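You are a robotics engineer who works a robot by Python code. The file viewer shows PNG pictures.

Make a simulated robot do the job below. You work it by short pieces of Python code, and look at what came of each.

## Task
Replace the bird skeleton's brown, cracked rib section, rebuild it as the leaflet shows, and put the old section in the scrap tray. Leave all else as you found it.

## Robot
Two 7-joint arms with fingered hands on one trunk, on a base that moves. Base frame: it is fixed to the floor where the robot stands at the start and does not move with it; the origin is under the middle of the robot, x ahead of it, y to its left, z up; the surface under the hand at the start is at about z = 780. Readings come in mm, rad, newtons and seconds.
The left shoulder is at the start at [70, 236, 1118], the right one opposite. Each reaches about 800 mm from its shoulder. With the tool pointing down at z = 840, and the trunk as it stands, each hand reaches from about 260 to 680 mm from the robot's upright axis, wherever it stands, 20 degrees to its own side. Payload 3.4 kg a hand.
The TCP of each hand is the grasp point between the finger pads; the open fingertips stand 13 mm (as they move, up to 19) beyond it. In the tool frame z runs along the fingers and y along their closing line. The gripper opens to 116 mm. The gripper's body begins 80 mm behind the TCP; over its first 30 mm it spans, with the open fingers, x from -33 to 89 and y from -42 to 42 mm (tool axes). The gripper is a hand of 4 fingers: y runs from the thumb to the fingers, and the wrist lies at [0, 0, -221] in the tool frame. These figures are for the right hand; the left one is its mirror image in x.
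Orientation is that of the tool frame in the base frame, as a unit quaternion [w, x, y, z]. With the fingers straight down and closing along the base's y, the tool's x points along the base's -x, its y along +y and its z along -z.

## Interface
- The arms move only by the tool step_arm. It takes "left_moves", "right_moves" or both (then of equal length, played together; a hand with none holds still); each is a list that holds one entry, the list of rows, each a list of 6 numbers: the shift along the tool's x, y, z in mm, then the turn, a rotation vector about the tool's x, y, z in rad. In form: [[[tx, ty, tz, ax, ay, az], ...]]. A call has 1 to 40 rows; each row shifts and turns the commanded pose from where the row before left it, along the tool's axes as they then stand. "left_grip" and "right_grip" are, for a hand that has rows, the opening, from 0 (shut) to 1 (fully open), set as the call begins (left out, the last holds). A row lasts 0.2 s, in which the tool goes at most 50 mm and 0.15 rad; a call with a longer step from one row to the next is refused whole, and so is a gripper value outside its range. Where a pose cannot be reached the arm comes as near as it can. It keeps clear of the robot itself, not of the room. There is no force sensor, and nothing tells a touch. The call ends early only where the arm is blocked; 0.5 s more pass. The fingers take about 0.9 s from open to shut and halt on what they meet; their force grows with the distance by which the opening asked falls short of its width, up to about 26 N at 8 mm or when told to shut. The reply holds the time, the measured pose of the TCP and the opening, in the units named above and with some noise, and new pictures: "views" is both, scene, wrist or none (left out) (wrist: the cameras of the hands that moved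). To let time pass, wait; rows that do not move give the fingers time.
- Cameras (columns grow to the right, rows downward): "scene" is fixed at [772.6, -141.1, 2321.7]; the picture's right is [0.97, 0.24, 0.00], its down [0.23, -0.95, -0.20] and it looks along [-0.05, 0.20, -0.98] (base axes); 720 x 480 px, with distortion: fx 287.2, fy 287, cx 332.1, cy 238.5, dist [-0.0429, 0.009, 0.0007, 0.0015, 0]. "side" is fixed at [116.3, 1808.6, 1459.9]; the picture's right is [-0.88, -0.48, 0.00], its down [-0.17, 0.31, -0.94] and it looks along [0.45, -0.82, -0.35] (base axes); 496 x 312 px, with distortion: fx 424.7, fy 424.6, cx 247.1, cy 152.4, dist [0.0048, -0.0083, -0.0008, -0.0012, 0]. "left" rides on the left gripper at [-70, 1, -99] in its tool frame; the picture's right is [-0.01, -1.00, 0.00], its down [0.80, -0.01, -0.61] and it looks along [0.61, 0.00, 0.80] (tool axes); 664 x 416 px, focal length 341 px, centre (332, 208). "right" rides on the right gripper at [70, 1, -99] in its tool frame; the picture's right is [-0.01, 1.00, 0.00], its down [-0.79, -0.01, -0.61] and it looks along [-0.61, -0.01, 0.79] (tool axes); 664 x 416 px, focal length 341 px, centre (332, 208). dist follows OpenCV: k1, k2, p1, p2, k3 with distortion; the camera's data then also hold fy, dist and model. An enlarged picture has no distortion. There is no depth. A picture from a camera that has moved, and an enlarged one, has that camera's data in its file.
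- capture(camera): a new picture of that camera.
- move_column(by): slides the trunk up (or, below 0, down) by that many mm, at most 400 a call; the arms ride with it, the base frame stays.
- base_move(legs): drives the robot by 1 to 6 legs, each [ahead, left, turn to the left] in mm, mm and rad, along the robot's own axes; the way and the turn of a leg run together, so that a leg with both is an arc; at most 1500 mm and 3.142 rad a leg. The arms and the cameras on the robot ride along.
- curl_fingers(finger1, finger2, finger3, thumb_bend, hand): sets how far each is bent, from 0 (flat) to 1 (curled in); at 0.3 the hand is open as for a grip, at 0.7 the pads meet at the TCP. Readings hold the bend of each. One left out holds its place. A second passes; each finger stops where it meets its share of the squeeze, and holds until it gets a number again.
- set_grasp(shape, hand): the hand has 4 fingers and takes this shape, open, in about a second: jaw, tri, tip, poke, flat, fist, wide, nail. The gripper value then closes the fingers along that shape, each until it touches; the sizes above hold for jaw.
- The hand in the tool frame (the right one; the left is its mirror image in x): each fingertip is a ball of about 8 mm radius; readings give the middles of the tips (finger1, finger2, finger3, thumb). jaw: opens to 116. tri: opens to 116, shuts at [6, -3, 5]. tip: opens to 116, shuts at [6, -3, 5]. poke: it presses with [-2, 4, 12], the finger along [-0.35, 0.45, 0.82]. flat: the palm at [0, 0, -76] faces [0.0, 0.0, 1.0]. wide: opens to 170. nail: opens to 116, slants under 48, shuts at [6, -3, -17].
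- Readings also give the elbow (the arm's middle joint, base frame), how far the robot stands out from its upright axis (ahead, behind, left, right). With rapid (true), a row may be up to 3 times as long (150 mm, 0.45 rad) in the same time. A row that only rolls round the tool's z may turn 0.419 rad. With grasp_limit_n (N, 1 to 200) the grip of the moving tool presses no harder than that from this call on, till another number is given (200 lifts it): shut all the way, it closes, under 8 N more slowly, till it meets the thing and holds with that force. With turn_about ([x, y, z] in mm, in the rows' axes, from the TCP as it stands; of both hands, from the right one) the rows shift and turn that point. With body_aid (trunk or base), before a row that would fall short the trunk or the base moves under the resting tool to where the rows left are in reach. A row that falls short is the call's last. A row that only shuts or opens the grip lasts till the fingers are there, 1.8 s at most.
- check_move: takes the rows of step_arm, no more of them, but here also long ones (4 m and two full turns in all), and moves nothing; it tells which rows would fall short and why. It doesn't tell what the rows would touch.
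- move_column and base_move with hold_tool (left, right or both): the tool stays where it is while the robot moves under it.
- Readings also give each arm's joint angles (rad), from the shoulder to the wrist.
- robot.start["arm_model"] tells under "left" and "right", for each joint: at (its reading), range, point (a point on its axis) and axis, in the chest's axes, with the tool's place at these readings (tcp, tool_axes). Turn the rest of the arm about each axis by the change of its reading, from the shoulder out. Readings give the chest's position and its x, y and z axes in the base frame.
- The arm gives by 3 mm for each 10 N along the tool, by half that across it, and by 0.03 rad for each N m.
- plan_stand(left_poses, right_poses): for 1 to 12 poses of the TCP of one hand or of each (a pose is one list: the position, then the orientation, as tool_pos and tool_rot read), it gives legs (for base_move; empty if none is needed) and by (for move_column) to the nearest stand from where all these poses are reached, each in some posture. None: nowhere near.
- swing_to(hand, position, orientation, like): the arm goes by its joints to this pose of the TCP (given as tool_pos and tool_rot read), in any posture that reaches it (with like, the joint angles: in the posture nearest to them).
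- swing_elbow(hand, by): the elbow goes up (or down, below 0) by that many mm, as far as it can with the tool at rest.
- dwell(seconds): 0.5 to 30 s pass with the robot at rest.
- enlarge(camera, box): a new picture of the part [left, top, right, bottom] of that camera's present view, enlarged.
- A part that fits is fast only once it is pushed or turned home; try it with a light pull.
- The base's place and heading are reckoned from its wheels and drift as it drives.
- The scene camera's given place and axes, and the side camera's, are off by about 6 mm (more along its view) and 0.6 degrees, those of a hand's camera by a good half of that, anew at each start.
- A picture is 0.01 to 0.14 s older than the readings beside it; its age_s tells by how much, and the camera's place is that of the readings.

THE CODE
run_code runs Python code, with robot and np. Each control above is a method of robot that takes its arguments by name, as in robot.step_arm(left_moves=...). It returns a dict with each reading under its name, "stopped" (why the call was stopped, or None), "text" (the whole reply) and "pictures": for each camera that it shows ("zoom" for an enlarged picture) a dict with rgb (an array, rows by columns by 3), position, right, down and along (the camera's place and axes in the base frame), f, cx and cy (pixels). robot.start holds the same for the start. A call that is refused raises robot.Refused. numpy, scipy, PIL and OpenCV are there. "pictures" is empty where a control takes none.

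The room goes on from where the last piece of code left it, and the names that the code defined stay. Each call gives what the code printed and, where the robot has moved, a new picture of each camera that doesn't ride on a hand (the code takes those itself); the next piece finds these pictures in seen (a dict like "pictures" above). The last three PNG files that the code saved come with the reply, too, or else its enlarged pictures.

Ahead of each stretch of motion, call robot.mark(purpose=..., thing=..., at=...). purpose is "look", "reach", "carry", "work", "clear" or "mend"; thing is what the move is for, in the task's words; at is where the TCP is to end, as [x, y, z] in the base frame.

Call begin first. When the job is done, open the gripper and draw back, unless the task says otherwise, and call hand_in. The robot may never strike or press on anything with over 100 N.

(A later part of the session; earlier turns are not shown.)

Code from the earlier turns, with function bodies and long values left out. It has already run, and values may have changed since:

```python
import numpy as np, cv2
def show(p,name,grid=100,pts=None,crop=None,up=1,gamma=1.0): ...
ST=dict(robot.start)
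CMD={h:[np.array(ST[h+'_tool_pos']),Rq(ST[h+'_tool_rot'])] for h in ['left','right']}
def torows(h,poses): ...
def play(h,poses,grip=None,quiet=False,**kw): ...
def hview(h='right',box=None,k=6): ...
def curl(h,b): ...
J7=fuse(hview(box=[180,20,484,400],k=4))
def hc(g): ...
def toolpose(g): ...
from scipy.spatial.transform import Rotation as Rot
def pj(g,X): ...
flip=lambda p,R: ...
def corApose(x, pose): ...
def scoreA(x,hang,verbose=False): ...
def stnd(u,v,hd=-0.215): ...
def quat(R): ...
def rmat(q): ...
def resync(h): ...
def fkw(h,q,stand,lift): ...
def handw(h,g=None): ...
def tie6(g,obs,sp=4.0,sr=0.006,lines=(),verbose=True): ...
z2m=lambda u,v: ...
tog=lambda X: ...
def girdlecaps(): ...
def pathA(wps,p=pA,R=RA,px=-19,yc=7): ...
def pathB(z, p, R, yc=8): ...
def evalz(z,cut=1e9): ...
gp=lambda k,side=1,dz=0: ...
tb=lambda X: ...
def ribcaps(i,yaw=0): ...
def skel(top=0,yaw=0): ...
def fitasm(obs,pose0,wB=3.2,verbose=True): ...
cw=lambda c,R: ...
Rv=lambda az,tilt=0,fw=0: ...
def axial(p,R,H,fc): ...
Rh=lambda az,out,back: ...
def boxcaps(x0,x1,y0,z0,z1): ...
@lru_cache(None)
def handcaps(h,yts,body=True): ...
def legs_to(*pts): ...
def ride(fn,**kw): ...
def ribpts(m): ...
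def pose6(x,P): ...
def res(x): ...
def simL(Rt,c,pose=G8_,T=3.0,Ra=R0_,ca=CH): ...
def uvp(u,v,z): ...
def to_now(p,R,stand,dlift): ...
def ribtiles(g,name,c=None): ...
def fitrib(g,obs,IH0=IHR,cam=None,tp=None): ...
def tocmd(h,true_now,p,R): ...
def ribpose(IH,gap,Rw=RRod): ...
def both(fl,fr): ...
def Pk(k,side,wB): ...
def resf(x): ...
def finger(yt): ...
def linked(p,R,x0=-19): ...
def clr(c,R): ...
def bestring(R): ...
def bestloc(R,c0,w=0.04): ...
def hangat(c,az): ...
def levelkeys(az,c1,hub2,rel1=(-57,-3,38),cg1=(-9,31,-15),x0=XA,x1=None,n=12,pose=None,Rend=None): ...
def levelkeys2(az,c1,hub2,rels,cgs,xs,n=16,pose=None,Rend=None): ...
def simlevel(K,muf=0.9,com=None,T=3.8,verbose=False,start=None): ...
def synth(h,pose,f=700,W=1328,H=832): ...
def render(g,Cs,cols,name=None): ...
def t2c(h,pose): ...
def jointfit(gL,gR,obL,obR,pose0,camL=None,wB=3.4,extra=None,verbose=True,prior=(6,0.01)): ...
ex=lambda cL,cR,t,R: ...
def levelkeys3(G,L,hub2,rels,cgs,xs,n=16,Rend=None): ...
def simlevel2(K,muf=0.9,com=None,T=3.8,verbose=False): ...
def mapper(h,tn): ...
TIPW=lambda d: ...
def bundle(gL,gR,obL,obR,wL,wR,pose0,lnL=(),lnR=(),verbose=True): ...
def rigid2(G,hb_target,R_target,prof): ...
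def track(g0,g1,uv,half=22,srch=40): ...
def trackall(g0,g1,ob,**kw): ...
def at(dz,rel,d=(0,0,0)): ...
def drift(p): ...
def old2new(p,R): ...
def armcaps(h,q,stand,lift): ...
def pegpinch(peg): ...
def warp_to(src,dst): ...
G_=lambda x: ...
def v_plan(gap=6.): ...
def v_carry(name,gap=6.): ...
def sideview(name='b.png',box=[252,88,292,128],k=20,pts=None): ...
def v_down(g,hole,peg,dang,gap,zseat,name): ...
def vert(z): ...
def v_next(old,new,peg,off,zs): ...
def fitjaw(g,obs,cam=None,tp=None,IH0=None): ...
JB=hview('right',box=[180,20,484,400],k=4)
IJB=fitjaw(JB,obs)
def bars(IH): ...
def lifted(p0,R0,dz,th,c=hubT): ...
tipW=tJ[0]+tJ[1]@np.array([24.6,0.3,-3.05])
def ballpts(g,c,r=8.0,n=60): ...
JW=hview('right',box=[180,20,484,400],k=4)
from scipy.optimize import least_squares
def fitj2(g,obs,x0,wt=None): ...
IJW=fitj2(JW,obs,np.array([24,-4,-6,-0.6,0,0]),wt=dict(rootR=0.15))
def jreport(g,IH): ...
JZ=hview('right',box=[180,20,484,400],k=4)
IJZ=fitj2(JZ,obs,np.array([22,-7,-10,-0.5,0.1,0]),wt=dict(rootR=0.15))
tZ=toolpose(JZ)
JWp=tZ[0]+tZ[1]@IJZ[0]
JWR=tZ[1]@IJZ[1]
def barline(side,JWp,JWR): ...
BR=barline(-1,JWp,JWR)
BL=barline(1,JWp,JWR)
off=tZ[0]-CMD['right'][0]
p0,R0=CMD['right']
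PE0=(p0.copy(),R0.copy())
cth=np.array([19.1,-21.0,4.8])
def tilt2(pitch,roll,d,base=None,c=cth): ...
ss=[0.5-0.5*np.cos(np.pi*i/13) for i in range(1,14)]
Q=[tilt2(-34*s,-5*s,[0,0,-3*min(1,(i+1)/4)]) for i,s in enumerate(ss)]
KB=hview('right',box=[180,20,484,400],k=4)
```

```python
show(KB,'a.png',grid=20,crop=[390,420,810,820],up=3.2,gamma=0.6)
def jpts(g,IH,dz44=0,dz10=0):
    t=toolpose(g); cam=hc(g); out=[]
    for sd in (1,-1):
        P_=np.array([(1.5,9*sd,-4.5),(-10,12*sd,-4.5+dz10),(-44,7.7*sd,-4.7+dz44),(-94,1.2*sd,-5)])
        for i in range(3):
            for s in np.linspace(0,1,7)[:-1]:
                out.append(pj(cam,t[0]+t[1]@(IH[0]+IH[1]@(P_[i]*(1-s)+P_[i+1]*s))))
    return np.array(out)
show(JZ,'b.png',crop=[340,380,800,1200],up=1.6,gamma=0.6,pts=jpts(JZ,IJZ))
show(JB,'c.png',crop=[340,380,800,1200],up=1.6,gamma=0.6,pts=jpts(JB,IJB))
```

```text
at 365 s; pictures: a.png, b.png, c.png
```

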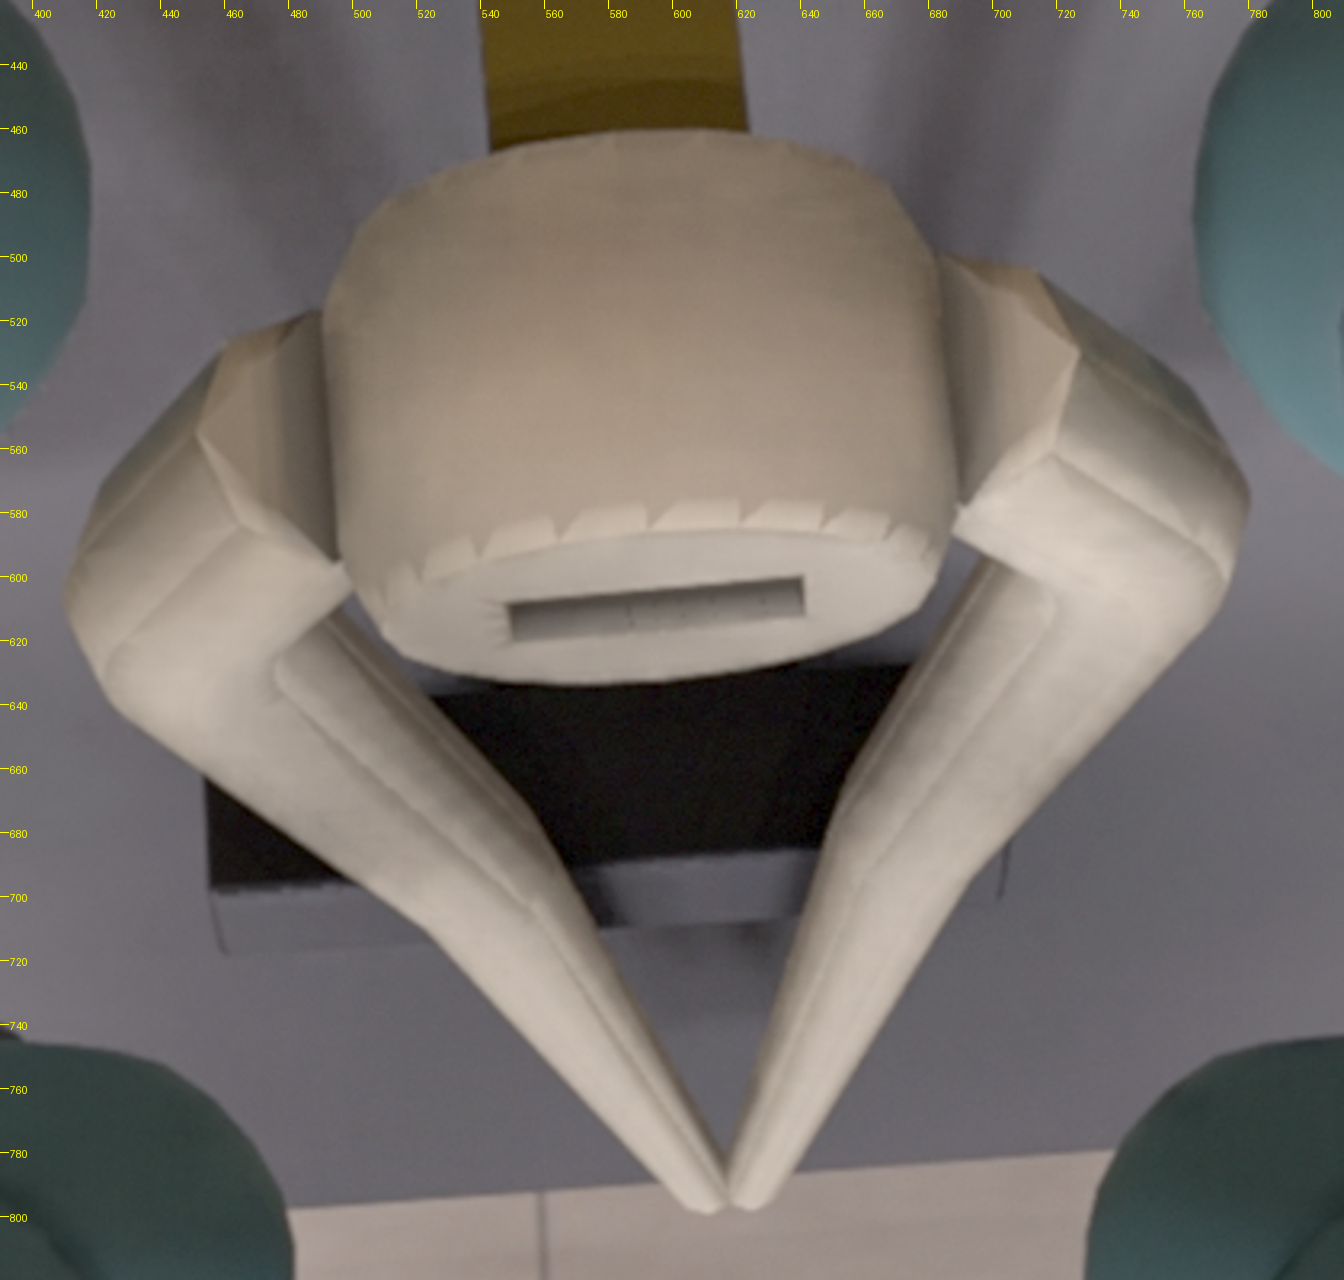

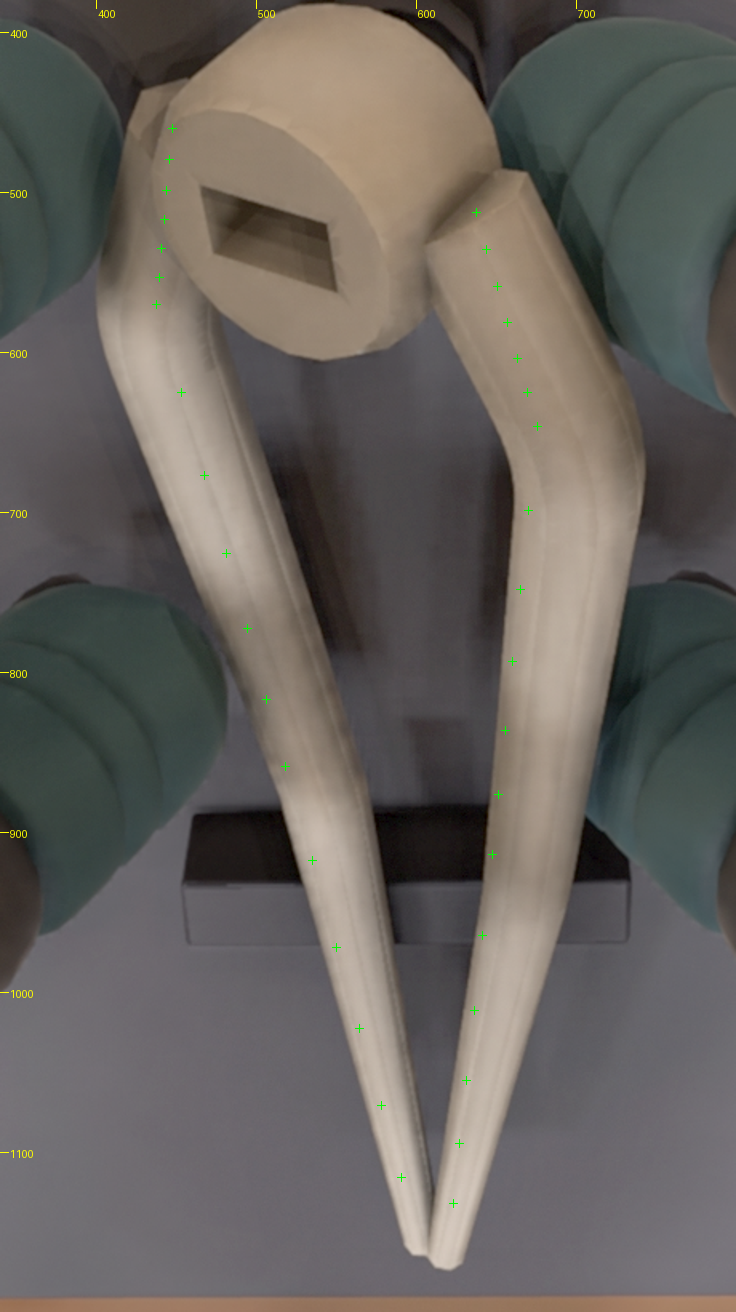

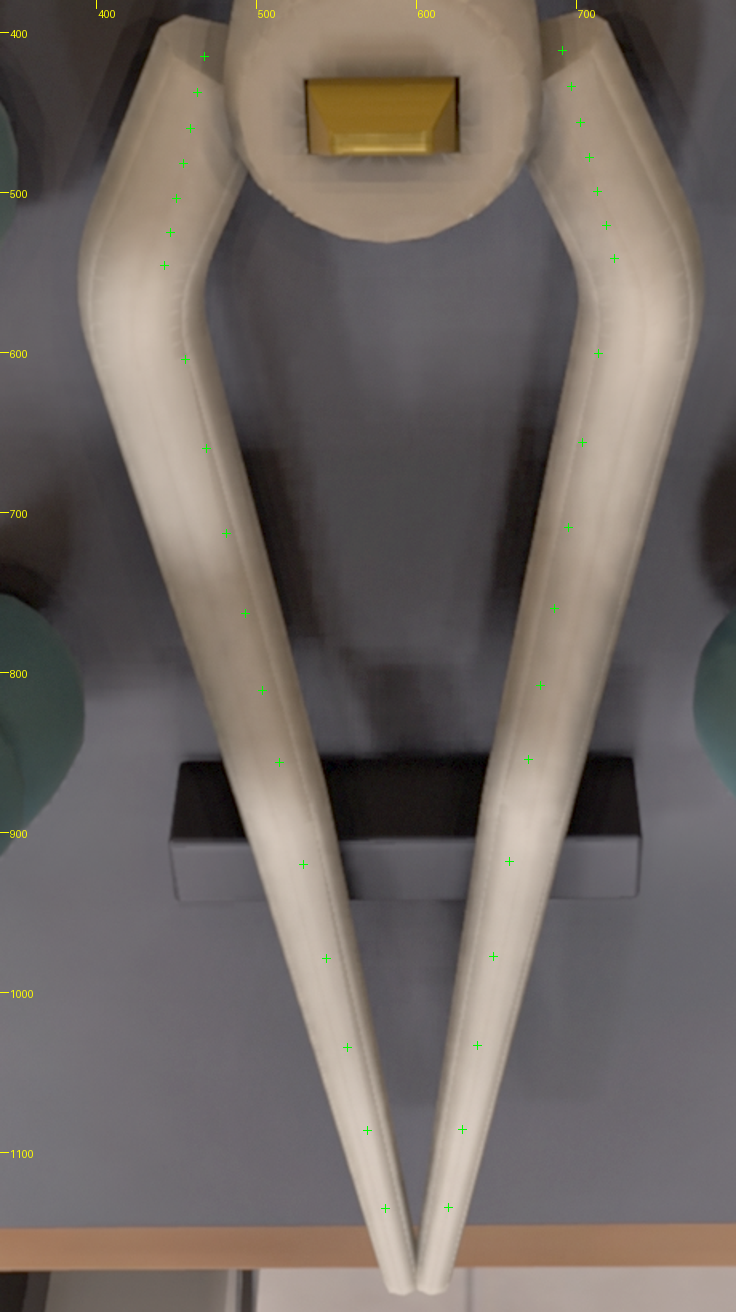

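```python
OB={'JB':(JB,IJB,dict(bl=(530,429),br=(627,427.3),fl=(532.5,476.8),fr=(627.3,475),rL=(474,405),rR=(687,402),aL=(429,560),aR=(740,560),mL=(517,882),mR=(668,877),tL=(591,1185),tR=(611,1185))),
'JZ':(JZ,IJZ,dict(bl=(464.5,496),br=(545,520),fl=(472,539),fr=(552,563),aL=(438,580),aR=(700,675),mL=(543,878),mR=(672,935),tL=(602,1160),tR=(619,1169))),
'JW':(JW,IJW,dict(bl=(461,459),br=(536.5,479),fl=(470,505),fr=(545.5,526),aL=(449,560),aR=(706,650),mL=(565,880),mR=(688,945),tL=(632,1182),tR=(650,1192))),
'KB':(KB,(np.array([16,1.5,-7.]),Rot.from_rotvec([0,0.65,0]).as_matrix()@np.diag([1.,-1,-1])),dict(bl=(549,609),br=(641,600),fl=(550,620.5),fr=(641.5,612),rL=(484,556),rR=(695,538),aL=(447,608),aR=(742,583),mL=(543,690),mR=(671,679),tL=(609,794),tR=(625,793)))}
def shape(s):
    d=dict(bl=(2,3.8,0),br=(2,-3.8,0),fl=(-2,3.8,0),fr=(-2,-3.8,0))
    for i,k in enumerate('ramt'):
        x,y,z=s[3*i:3*i+3]; d[k+'L']=(x,y,z); d[k+'R']=(x,-y,z)
    return {k:np.array(v,float) for k,v in d.items()}
CAMS={n:(hc(v[0]),toolpose(v[0])) for n,v in OB.items()}
def resb(x):
    S_=shape(x[:12]); o=[]
    for j,(n,(g,I0,ob)) in enumerate(OB.items()):
        y=x[12+6*j:18+6*j]; R=Rot.from_rotvec(y[3:]).as_matrix()@I0[1]; p=I0[0]+y[:3]
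        cam,(tp,tR)=CAMS[n]
        for k,uv in ob.items():
            e=pj(cam,tp+tR@(p+R@S_[k]))-np.array(uv)
            w={'b':(1.3,1.3),'f':(1.3,1.3),'t':(0.7,0.5),'r':(0.3,0.3),'a':(0.4,0.15),'m':(0.5,0.12)}[k[0]]
            o+=list(e*np.array(w))
    return np.array(o)
x0=np.r_[[1.5,9,-4.5,-10,12.5,-5,-46,7.7,-8,-94.6,1.2,-5],np.zeros(24)]
sb=least_squares(resb,x0); 
print(np.round(sb.x[:12].reshape(4,3),2)); print('rms',np.sqrt((sb.fun**2).mean()))
cov=np.linalg.inv(sb.jac.T@sb.jac); print(np.round(np.sqrt(np.diag(cov))[:12].reshape(4,3),2))
JS2=shape(sb.x[:12]); POS2={}
for j,(n,(g,I0,ob)) in enumerate(OB.items()):
    y=sb.x[12+6*j:18+6*j]; R=Rot.from_rotvec(y[3:]).as_matrix()@I0[1]; p=I0[0]+y[:3]; POS2[n]=(p,R)
    tp,tR=CAMS[n][1]; Rw=tR@R
    print(n,np.round(p,2),np.round(np.degrees(Rot.from_matrix(R@np.diag([1.,-1,-1])).as_rotvec()),1),'world',np.round(tp+tR@p,1),'pitch down',np.round(np.degrees(np.arcsin(Rw[2,0])),1),'roll',np.round(np.degrees(np.arcsin(Rw[2,1])),1))
```

```text
[[  2.     8.64  -4.83]
 [-12.87  13.66  -4.88]
 [-50.54   7.85  -4.57]
 [-93.57   1.24   2.02]]
rms 0.5471731083465291
[[0.27 0.15 0.26]
 [0.36 0.1  0.27]
 [1.04 0.1  0.67]
 [2.07 0.07 1.07]]
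JB [24.5   0.49  0.2 ] [ 0.1  0.4 -0.3] world [609.9 396.8 801.4] pitch down -0.1 roll 0.3
JZ [21.22 -4.98 -6.4 ] [-33.    8.3  -2.8] world [613.7 400.9 818.1] pitch down 12.0 roll -32.8
JW [24.23 -5.22 -6.15] [-37.2   5.9  -6. ] world [615.8 400.9 817.5] pitch down 11.9 roll -37.4
KB [12.01  1.58 -3.23] [ 4.  43.1 -2.7] world [610.1 396.5 816.8] pitch down 14.1 roll -0.3
at 365 s; pictures: none, as the robot has not moved
```

```python
F_=np.diag([1.,-1,-1])
def IHof(pos,pitch): return (np.array(pos,float),Rot.from_rotvec([0,np.radians(pitch),0]).as_matrix()@F_)
def retarget(IHnow,IHwant,base=None):
    p0,R0=base or CMD['right']
    Rj=R0@IHnow[1]; pjw=p0+R0@IHnow[0]
    R=Rj@IHwant[1].T
    return (pjw-R@IHwant[0],R)
def bars2(IH):
    for nm,q in [('nearL',(-6,11.3,-4.85)),('nearR',(-6,-11.3,-4.85)),('farL',(-44,8.85,-4.6)),('farR',(-44,-8.85,-4.6))]:
        print(nm,np.round(IH[0]+IH[1]@np.array(q),1),end='; ')
    print()
IW=IHof((24.8,0,-4.1),2.4); bars2(IW)
pT,RT=retarget(POS2['KB'],IW); print(pT,RT, np.degrees(np.arcsin(RT[2,0])))
from scipy.spatial.transform import Slerp
p0,R0=CMD['right']
sl=Slerp([0,1],Rot.from_matrix([R0,RT]))
cn=np.array([19,0,5.])
Q=[]
for i in range(1,10):
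    s=0.5-0.5*np.cos(np.pi*i/9); R=sl(s).as_matrix()
    c=(p0+R0@cn)*(1-s)+(pT+[0,0,1.5]+RT@cn)*s
    Q.append((c-R@cn,R))
print(robot.check_move(right_moves=[torows('right',Q)])['text'][:600])
print(robot.start['arm_model']['right'])
```

```text
nearL [ 19.  -11.3   1. ]; nearR [19.  11.3  1. ]; farL [-19.   -8.8   2.3]; farR [-19.    8.8   2.3]; 
[583.88 400.   808.64] [[ 0.97 -0.16  0.2 ]
 [-0.15 -0.99 -0.04]
 [ 0.2   0.01 -0.98]] 11.526828727468054
every row is in reach
right fingertips at the last pose, as now bent (base frame): [[603.0, 372.0, 808.0], [566.0, 379.0, 800.0], [573.0, 420.0, 800.0], [610.0, 417.0, 808.0]]
{'at': [2.35427, -0.19338, -1.57394, 0.7278, 2.24188, -2.00835, -0.4948], 'range': [[-1.15192, 2.96706], [-0.40143, 2.56563], [-2.56563, 2.56563], [0.03491, 2.51327], [-2.86234, 2.86234], [-2.00713, 2.00713], [-3.00197, 3.00197]], 'point': [[67.7, -171.2, -0.1], [67.7, -238.1, -0.2], [124.6, -222.4, 56.8], [253.6, -157.7, 185.8], [311.4, -97.8, 243.5], [399.9, 66.3, 331.8], [400.2, 66.5, 276.8]], 'axis': [[0.0, -1.0, -0.0018], [0.7073, 0.0013, -0.7069], [0.6938, 0.1909, 0.6944], [-0.7077, 0.0018, 0.7065], [0.4291, 0.7955, 0.4278], [0.8796, -0.4756, 0.0021], [0.004, 0.0029, -1.0]], 'slides': [False, False, False, False, False, False, False], 'tcp': [400.8, 67.0, 110.4], 'tool_axes': [[-1.0, 0.0009, -0.004], [0.0009, 1.0, 0.0029], [0.004, 0.0029, -1.0]]}
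at 365 s; pictures: scene, side
```

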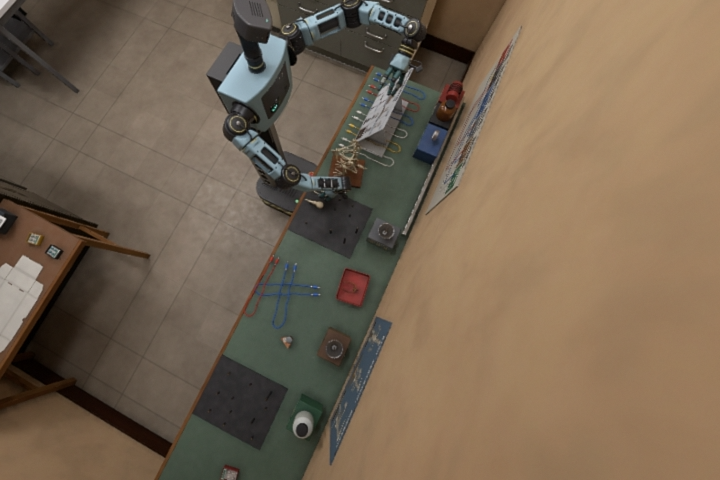

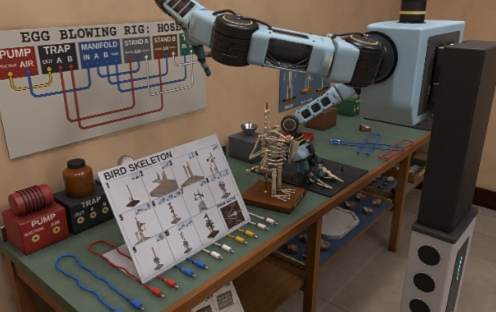

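```python
robot.mark(purpose='reach',thing='jaw',at=[float(x) for x in pT])
r=play('right',Q,grip=0.32)
KC=hview('right',box=[180,20,484,400],k=4)
print(ST['right_fingertips'],ST['right_bend'])
show(KC,'a.png')
show(KC,'b.png',grid=20,crop=[340,320,800,660],up=3,gamma=0.6)
```

```text
right t 367.1 pos [586.3 398.8 809.4] off [ 2.42 -1.2  -0.74] rot(mrad) [  5.82  -1.34 -11.04] gap 36.0 q [1.014, 0.723, -1.902, 1.752, 0.709, -0.965, 2.923]
[[18.4, 25.5, 4.9], [-19.0, 27.2, 5.1], [-18.7, -27.1, 4.7], [19.1, -27.5, 4.7]] [0.57, 0.57, 0.57, 0.58]
at 367 s; pictures: scene, side, a.png, b.png
```

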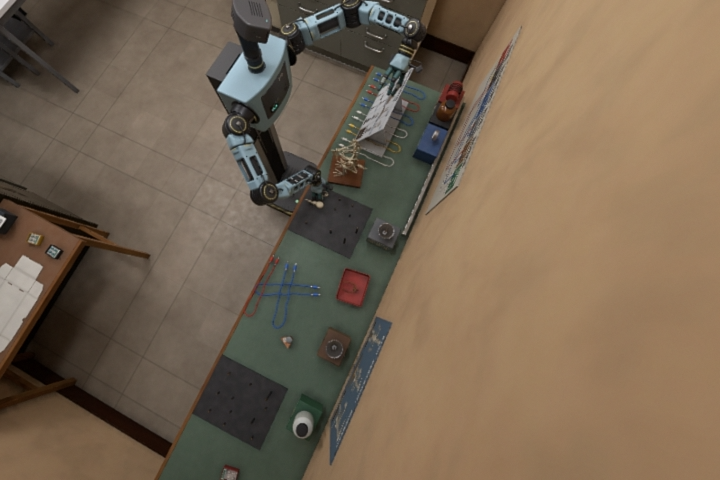

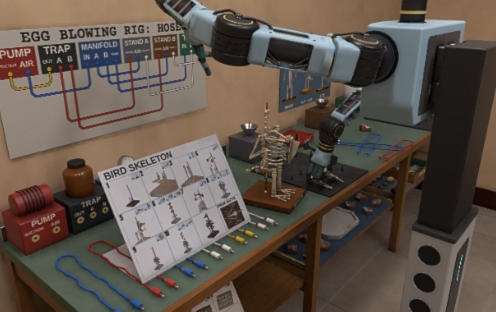

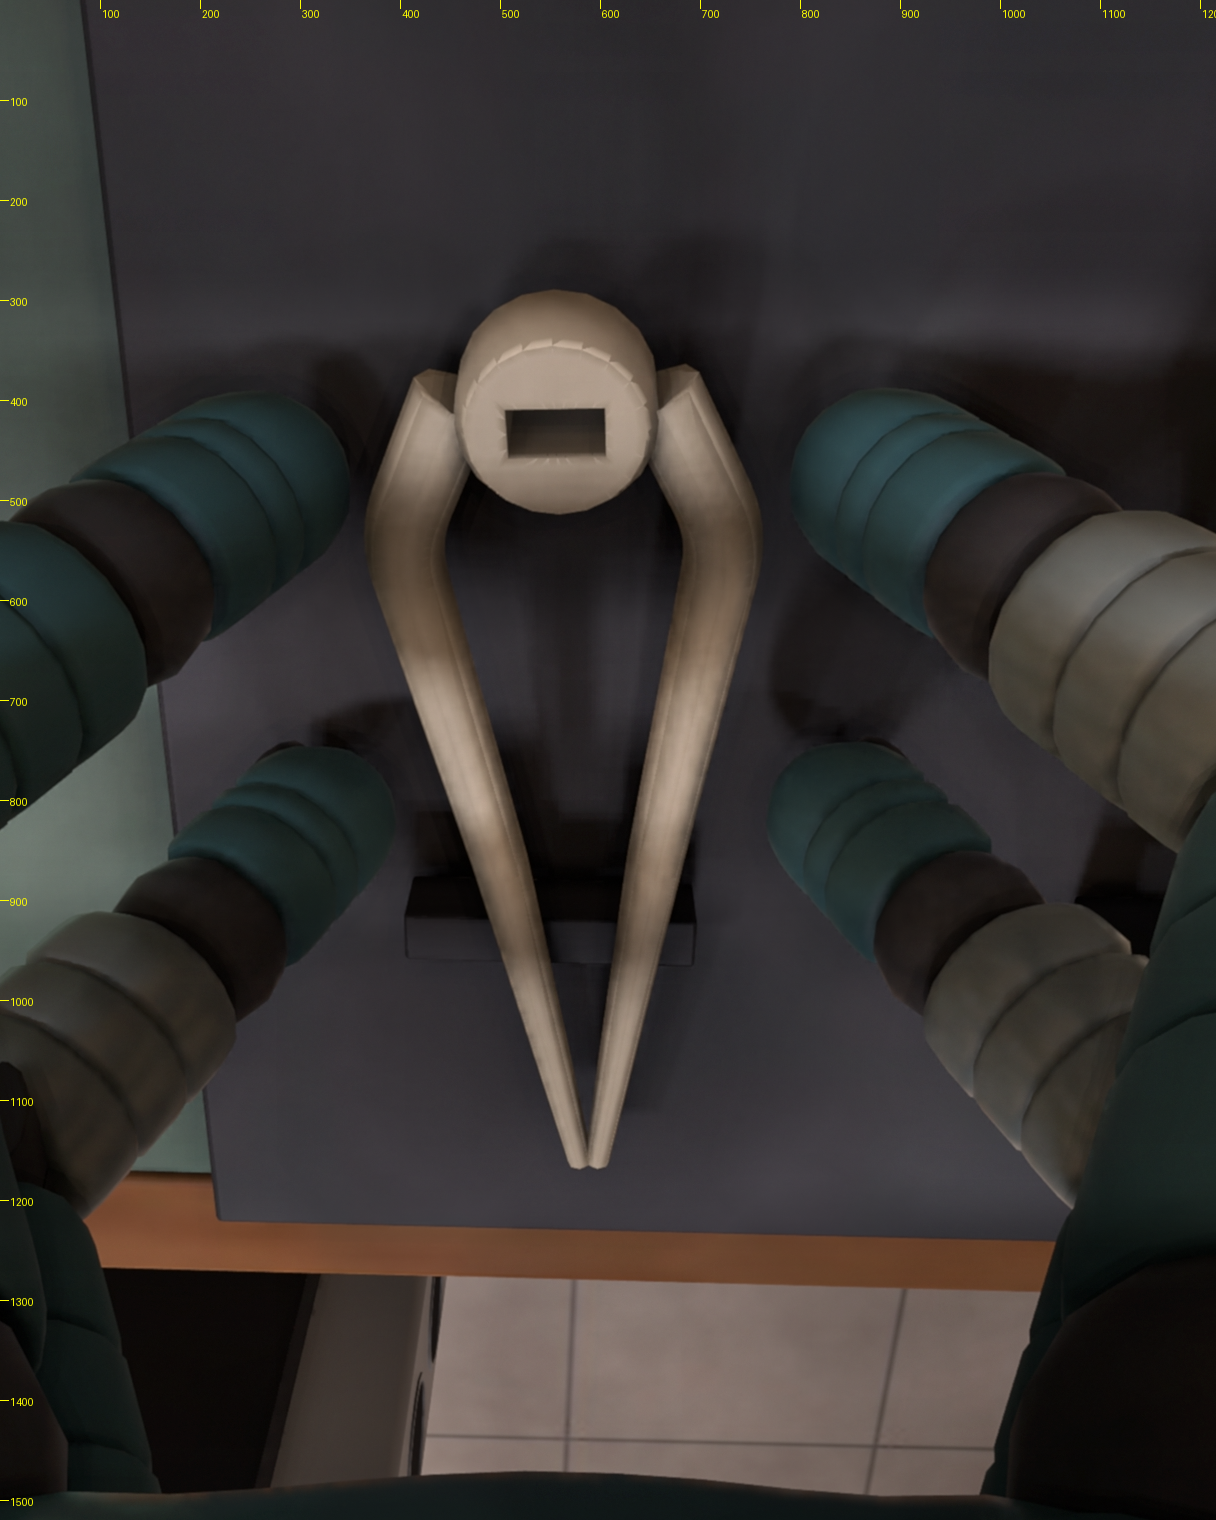

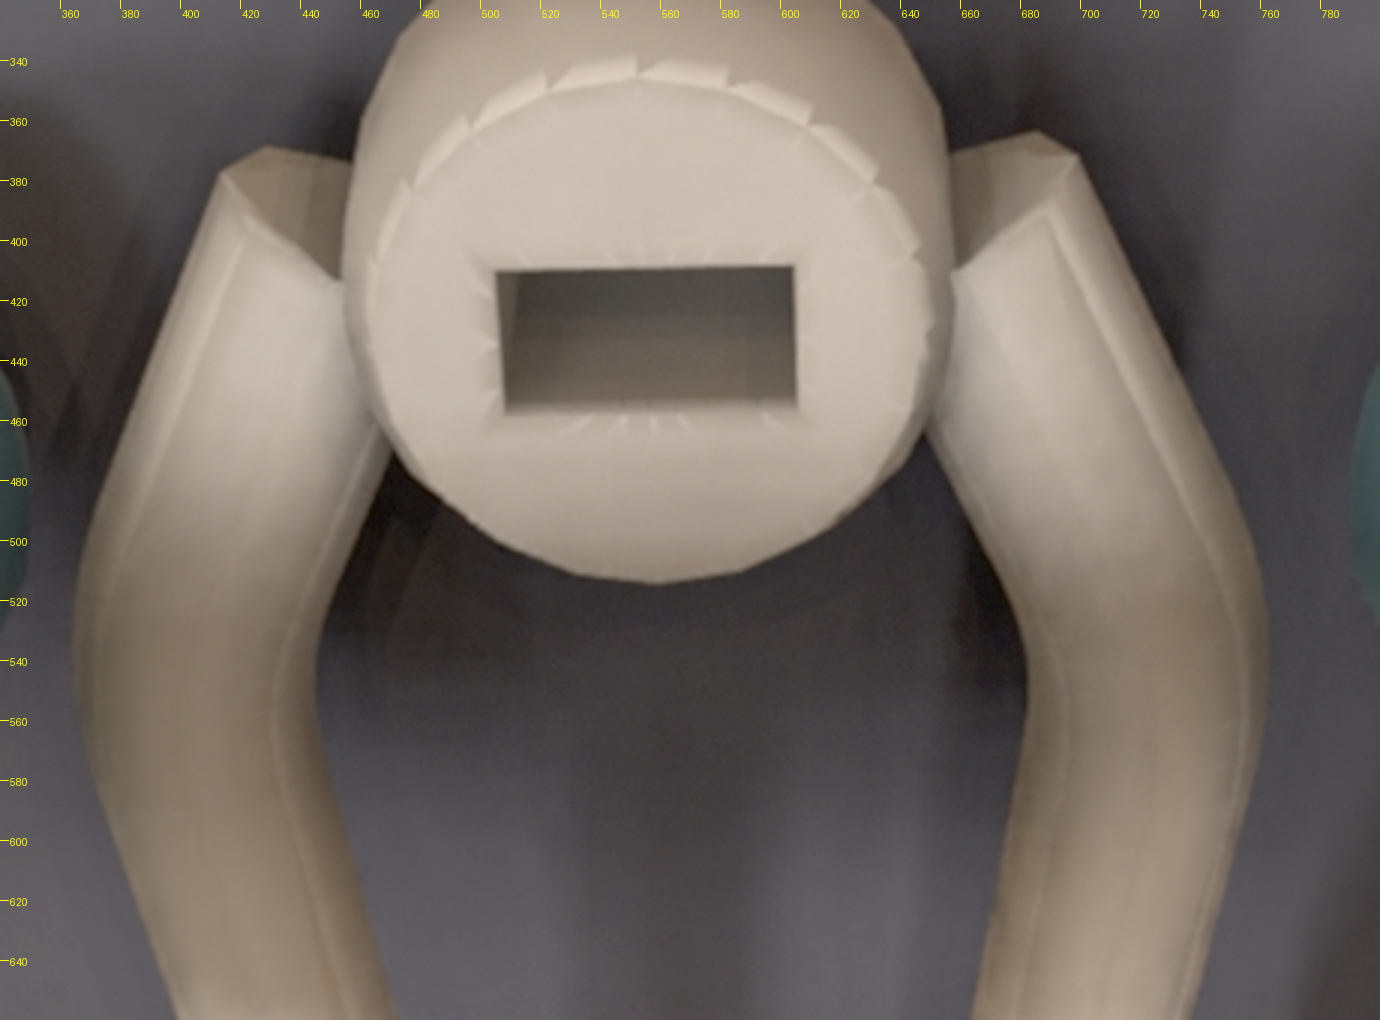

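```python
OB['JB'][2].update(vL=(440,397),vR=(719,393),uL=(455,389),uR=(707,386))
OB['KB'][2].update(vL=(452,555),vR=(727,528),uL=(460,528),uR=(714,504))
OB['KC']=(KC,IHof((27,-1,-3),2),dict(bl=(505,410),br=(604.5,408),fl=(508.3,458),fr=(605.8,456),vL=(413,377),vR=(700,372),uL=(429,368),uR=(686,363),aL=(405,545),aR=(722,545),mL=(505,868),mR=(660,865),tL=(578,1165),tR=(599,1165)))
def shape(s):
    d=dict(bl=(2,3.8,0),br=(2,-3.8,0),fl=(-2,3.8,0),fr=(-2,-3.8,0))
    for i,k in enumerate('ramtvu'):
        x,y,z=s[3*i:3*i+3]; d[k+'L']=(x,y,z); d[k+'R']=(x,-y,z)
    return {k:np.array(v,float) for k,v in d.items()}
WJ={'b':(1.3,1.3),'f':(1.3,1.3),'t':(0.7,0.5),'r':(0.3,0.3),'a':(0.4,0.15),'m':(0.5,0.12),'v':(1.2,0.8),'u':(0.6,0.8)}
CAMS={n:(hc(v[0]),toolpose(v[0])) for n,v in OB.items()}
def resb(x):
    S_=shape(x[:18]); o=[]
    for j,(n,(g,I0,ob)) in enumerate(OB.items()):
        y=x[18+6*j:24+6*j]; R=Rot.from_rotvec(y[3:]).as_matrix()@I0[1]; p=I0[0]+y[:3]
        cam,(tp,tR)=CAMS[n]
        for k,uv in ob.items():
            o+=list((pj(cam,tp+tR@(p+R@S_[k]))-np.array(uv))*np.array(WJ[k[0]]))
    return np.array(o)
x0=np.r_[sb.x[:12],[3,11,-4.8,3,10,-7],np.zeros(30)]
sb2=least_squares(resb,x0)
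print(np.round(sb2.x[:18].reshape(6,3),2)); print('rms',np.sqrt((sb2.fun**2).mean()))
JS2=shape(sb2.x[:18])
def jsay(n,g,p,R):
    tp,tR=toolpose(g); Rw=tR@R
    print(n,np.round(p,2),np.round(np.degrees(Rot.from_matrix(R@F_).as_rotvec()),1),'world',np.round(tp+tR@p,1),'pitch down',np.round(np.degrees(np.arcsin(Rw[2,0])),1),'roll',np.round(np.degrees(np.arcsin(Rw[2,1])),1)); bars2((p,R))
for j,(n,(g,I0,ob)) in enumerate(OB.items()):
    y=sb2.x[18+6*j:24+6*j]; R=Rot.from_rotvec(y[3:]).as_matrix()@I0[1]; p=I0[0]+y[:3]; POS2[n]=(p,R); jsay(n,g,p,R)
def fitj3(g,ob,I0=None,name=''):
    I0=I0 or IHof((25,0,-4),2); cam=hc(g); tp,tR=toolpose(g)
    def res(y):
        R=Rot.from_rotvec(y[3:]).as_matrix()@I0[1]; p=I0[0]+y[:3]
        return np.concatenate([(pj(cam,tp+tR@(p+R@JS2[k]))-np.array(uv))*np.array(WJ[k[0]]) for k,uv in ob.items()])
    s=least_squares(res,np.zeros(6)); y=s.x
    R=Rot.from_rotvec(y[3:]).as_matrix()@I0[1]; p=I0[0]+y[:3]
    print('res',np.round(s.fun,1)); jsay(name,g,p,R); return p,R
I7=fitj3(J7,dict(bl=(514.5,451.5),br=(615,448.8),fl=(517,499.3),fr=(615.5,496.3),vL=(420,419),vR=(705,411),uL=(434,409.5),uR=(691,403),tL=(577.5,1196),tR=(597.5,1195.5)),name='J7')
```

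```text
[[  1.99   8.65  -4.84]
 [-12.83  13.64  -4.89]
 [-50.6    7.88  -4.57]
 [-93.47   1.24   2.02]
 [  2.57  11.28  -5.1 ]
 [  2.29  10.38  -7.4 ]]
rms 0.555232144159425
JB [24.54  0.49  0.12] [-0.3  0.3 -0.3] world [610.  396.8 801.4] pitch down -0.1 roll -0.1
nearL [ 18.5 -10.8   5.1]; nearR [18.6 11.8  5. ]; farL [-19.5  -8.1   5. ]; farR [-19.4   9.6   4.9]; 
JZ [21.22 -4.98 -6.4 ] [-33.    8.3  -2.9] world [613.7 400.9 818.1] pitch down 11.9 roll -32.8
nearL [ 15.9 -11.3   4.5]; nearR [16.1  7.6 -7.8]; farL [-21.6  -6.1   7.6]; farR [-21.5   8.8  -2. ]; 
JW [24.24 -5.22 -6.16] [-37.2   5.8  -6. ] world [615.8 400.9 817.5] pitch down 11.9 roll -37.4
nearL [ 18.2 -10.5   4.9]; nearR [19.7  7.4 -8.8]; farL [-19.3  -3.8   5.6]; farR [-18.1  10.2  -5.2]; 
KB [11.93  1.6  -3.09] [ 4.  43.  -2.8] world [609.9 396.5 816.7] pitch down 14.1 roll -0.2
nearL [10.1 -9.9  4. ]; nearR [11.6 12.6  5.1]; farL [-17.7  -6.8  29.9]; farR [-16.5  10.9  30.7]; 
KC [26.88 -1.24 -1.53] [-0.4  2.  -0.5] world [611.8 396.5 816.7] pitch down 13.5 roll -0.9
nearL [ 21.  -12.4   3.6]; nearR [21.2 10.1  3.5]; farL [-17.   -9.6   4.7]; farR [-16.8   8.1   4.6]; 
res [ 0.7  0.6 -0.7  0.4  0.8 -0.4 -1.  -0.2 -0.1 -0.1  0.5 -0.1 -0.4 -0.1  0.1 -0.6 -0.3  0.2  0.3  0. ]
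J7 [24.2  -0.53 -3.11] [2.5 1.5 0.1] world [613.9 402.6 844.9] pitch down 2.1 roll 0.4
nearL [ 18.3 -12.    1.4]; nearR [18.3 10.5  2.4]; farL [-19.7  -9.7   2.3]; farR [-19.7   8.    3. ];
at 367 s; pictures: none, as the robot has not moved
```

```python
p0,R0=CMD['right']
pn=p0+R0@np.array([1.6,-1.0,2.7])
robot.mark(purpose='reach',thing='jaw',at=[float(x) for x in pn])
r=play('right',[((p0+pn)/2,R0),(pn,R0)])
r=curl('right',[.593,.607,.607,.592])
KD=hview('right',box=[180,20,484,400],k=4)
show(KD,'a.png')
show(KD,'b.png',grid=20,crop=[340,320,800,660],up=3,gamma=0.6)
```

```text
right t 367.9 pos [589.8 400.4 806.9] off [ 3.68 -0.23 -0.91] rot(mrad) [  3.99   0.8  -11.27] gap 36.1 q [0.953, 0.724, -1.829, 1.731, 0.696, -0.986, 2.878]
369.3 [[19.3, 23.6, 4.9], [-18.7, 22.6, 4.0], [-18.8, -22.1, 3.6], [19.5, -24.1, 4.0]] [0.59, 0.6, 0.6, 0.59] 33.2
at 369 s; pictures: scene, side, a.png, b.png
```

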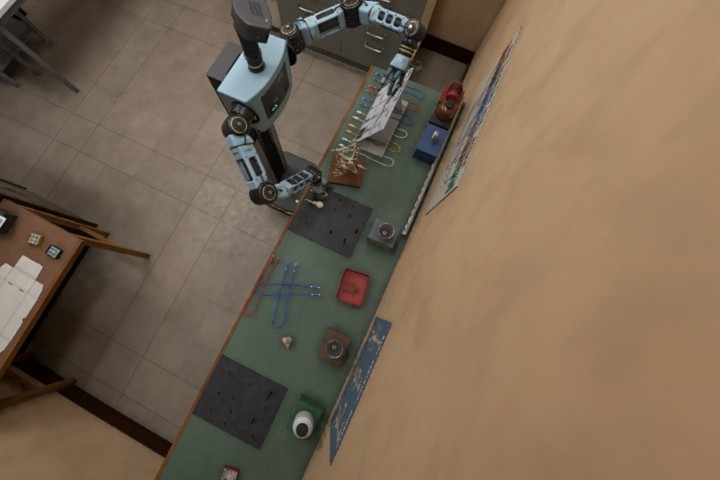

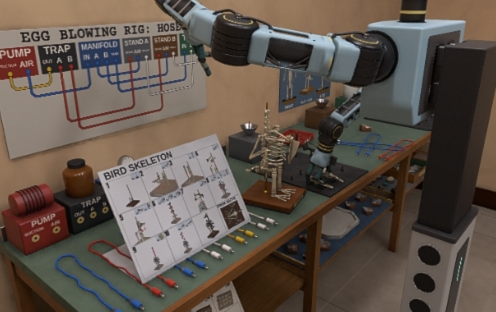

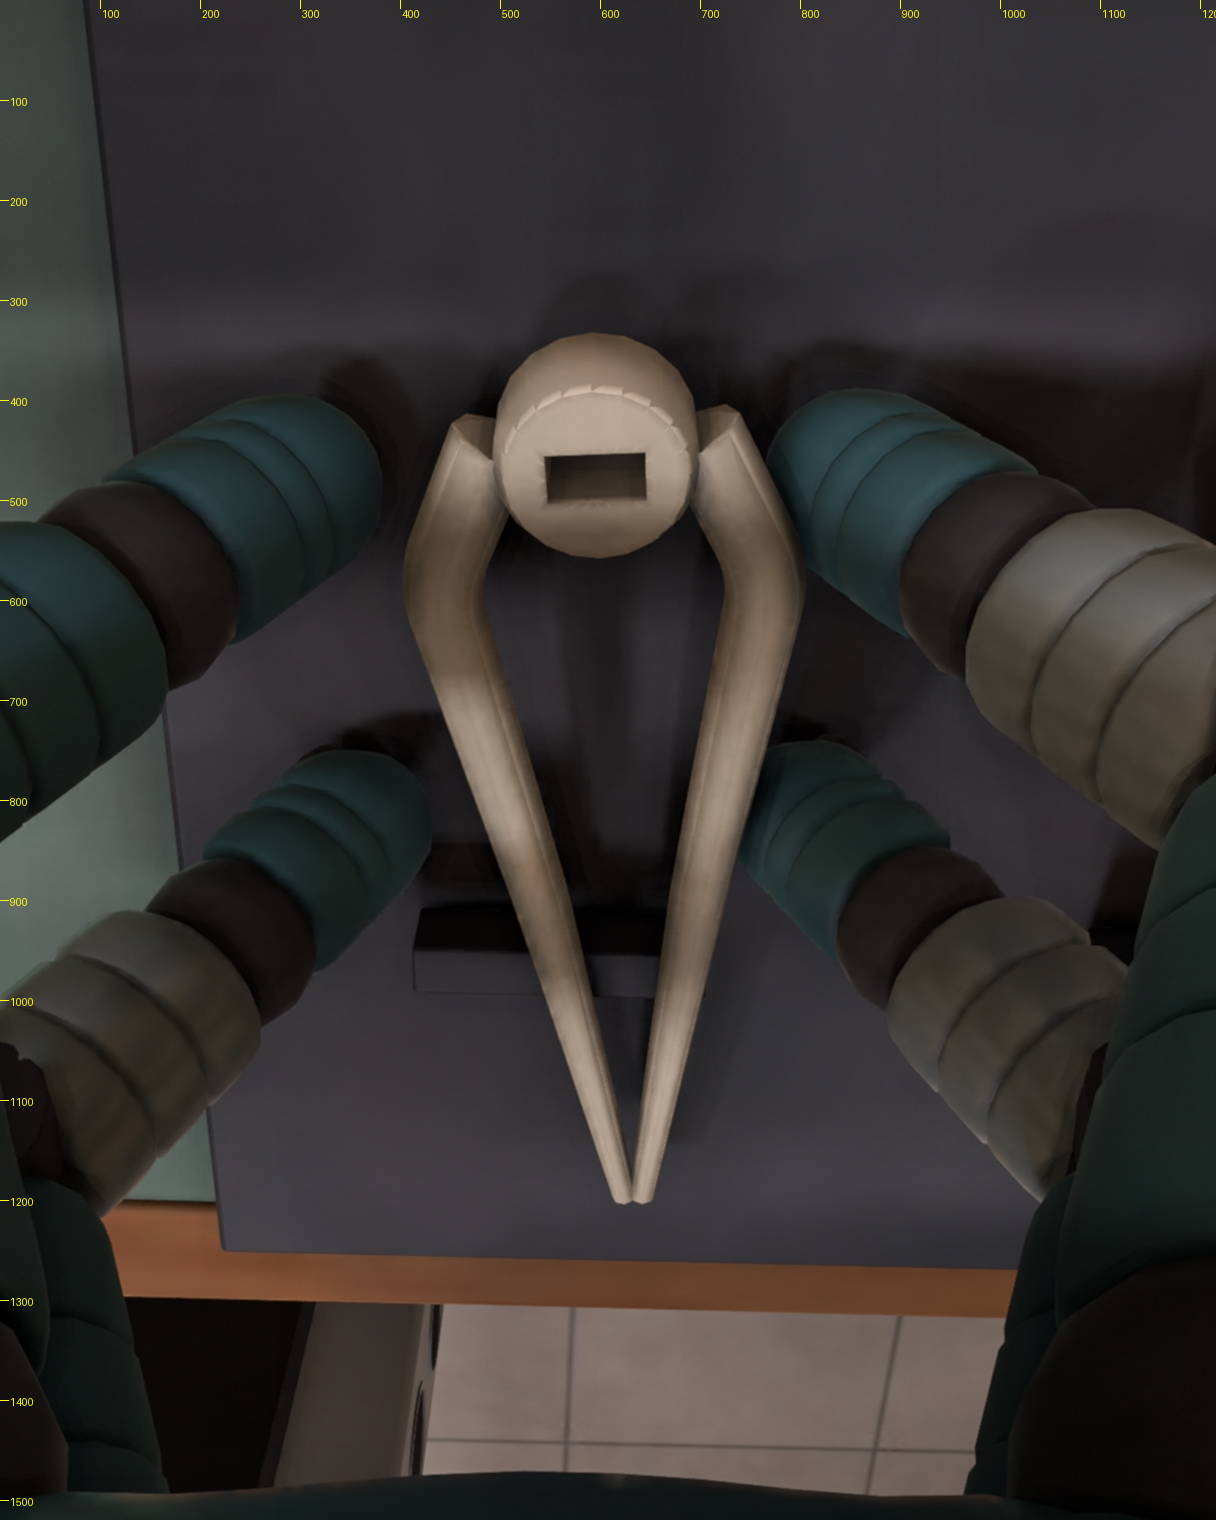

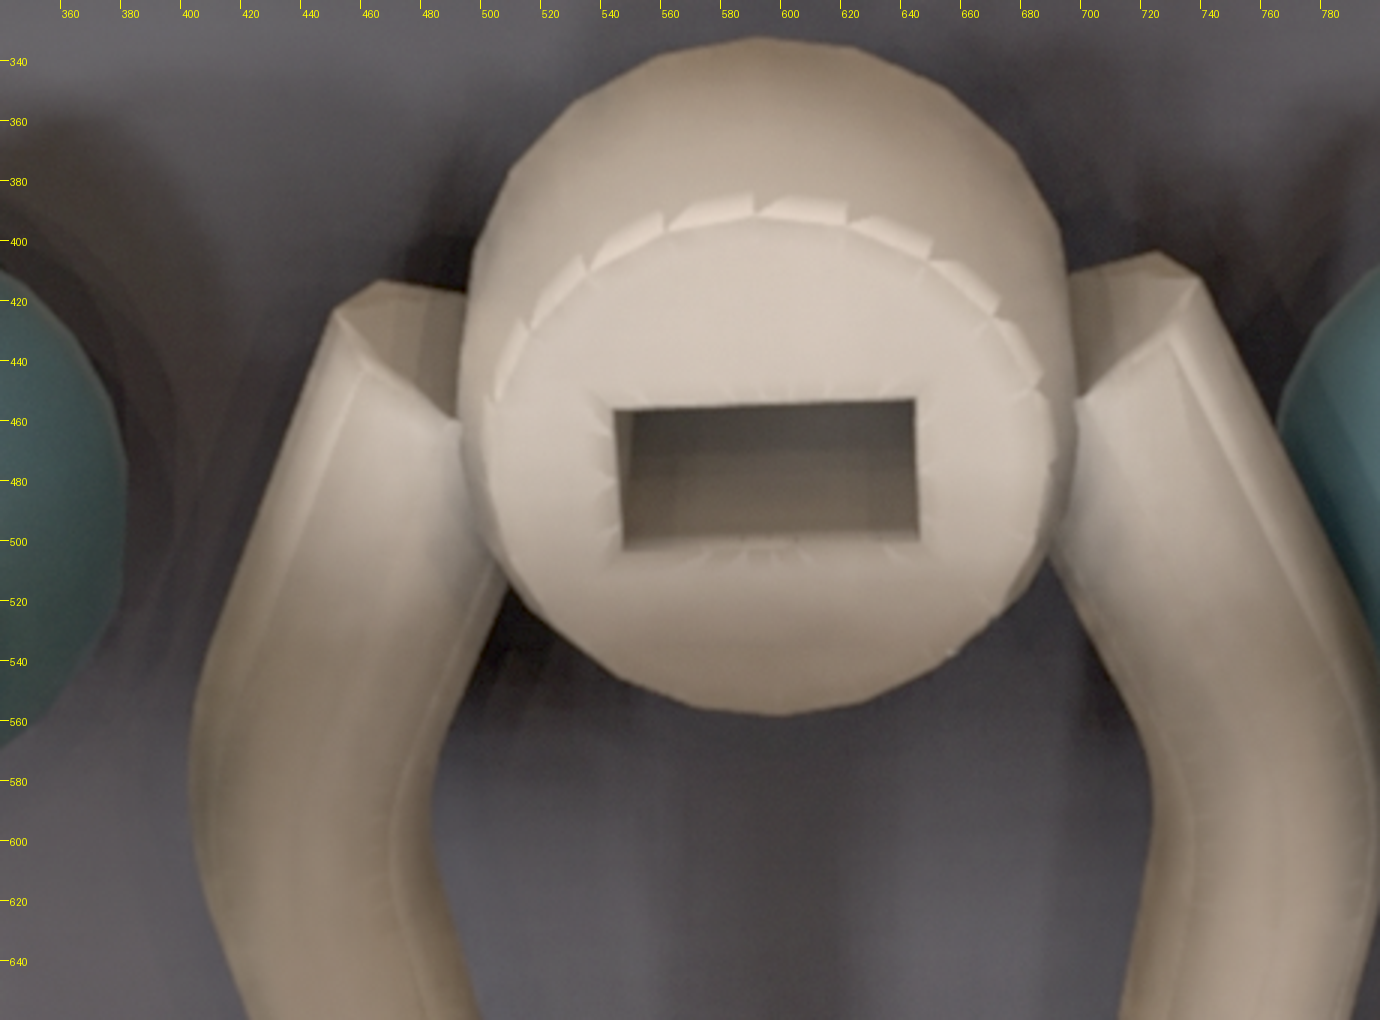

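```python
ID=fitj3(KD,dict(bl=(544,456.3),br=(645,452.5),fl=(547.5,503.5),fr=(647,499.7),vL=(451,423.5),vR=(740.5,412.5),uL=(467,413),uR=(726,403.5),tL=(623,1200),tR=(643,1200)),name='KD')
pts=np.vstack([ballpts(KD,c) for c in ST['right_fingertips']])
show(KD,'b.png',crop=[150,330,1000,1050],up=1.6,gamma=0.5,pts=pts)
sideview('c.png',box=[302,166,342,200],k=20)
t=toolpose(KD); print(t[0], t[1].T@(tipW-t[0]))
```

```text
res [ 0.4 -0.1  0.1  0.2  0.6 -0.1 -0.8  0.5  0.1 -0.5 -0.3 -0.1 -0.9 -0.   0.5 -0.1 -0.3  0.1  0.4 -0.1]
KD [24.57  1.83 -4.65] [-0.6  1.9 -1.8] world [611.4 395.1 816.4] pitch down 13.4 roll -1.5
nearL [18.4 -9.2  0.5]; nearR [19.1 13.4  0.3]; farL [-19.5  -5.6   1.5]; farR [-18.9  12.1   1.3]; 
[588.83 400.6  806.92] [21.24  0.16  5.74]
at 369 s; pictures: b.png, c.png
```

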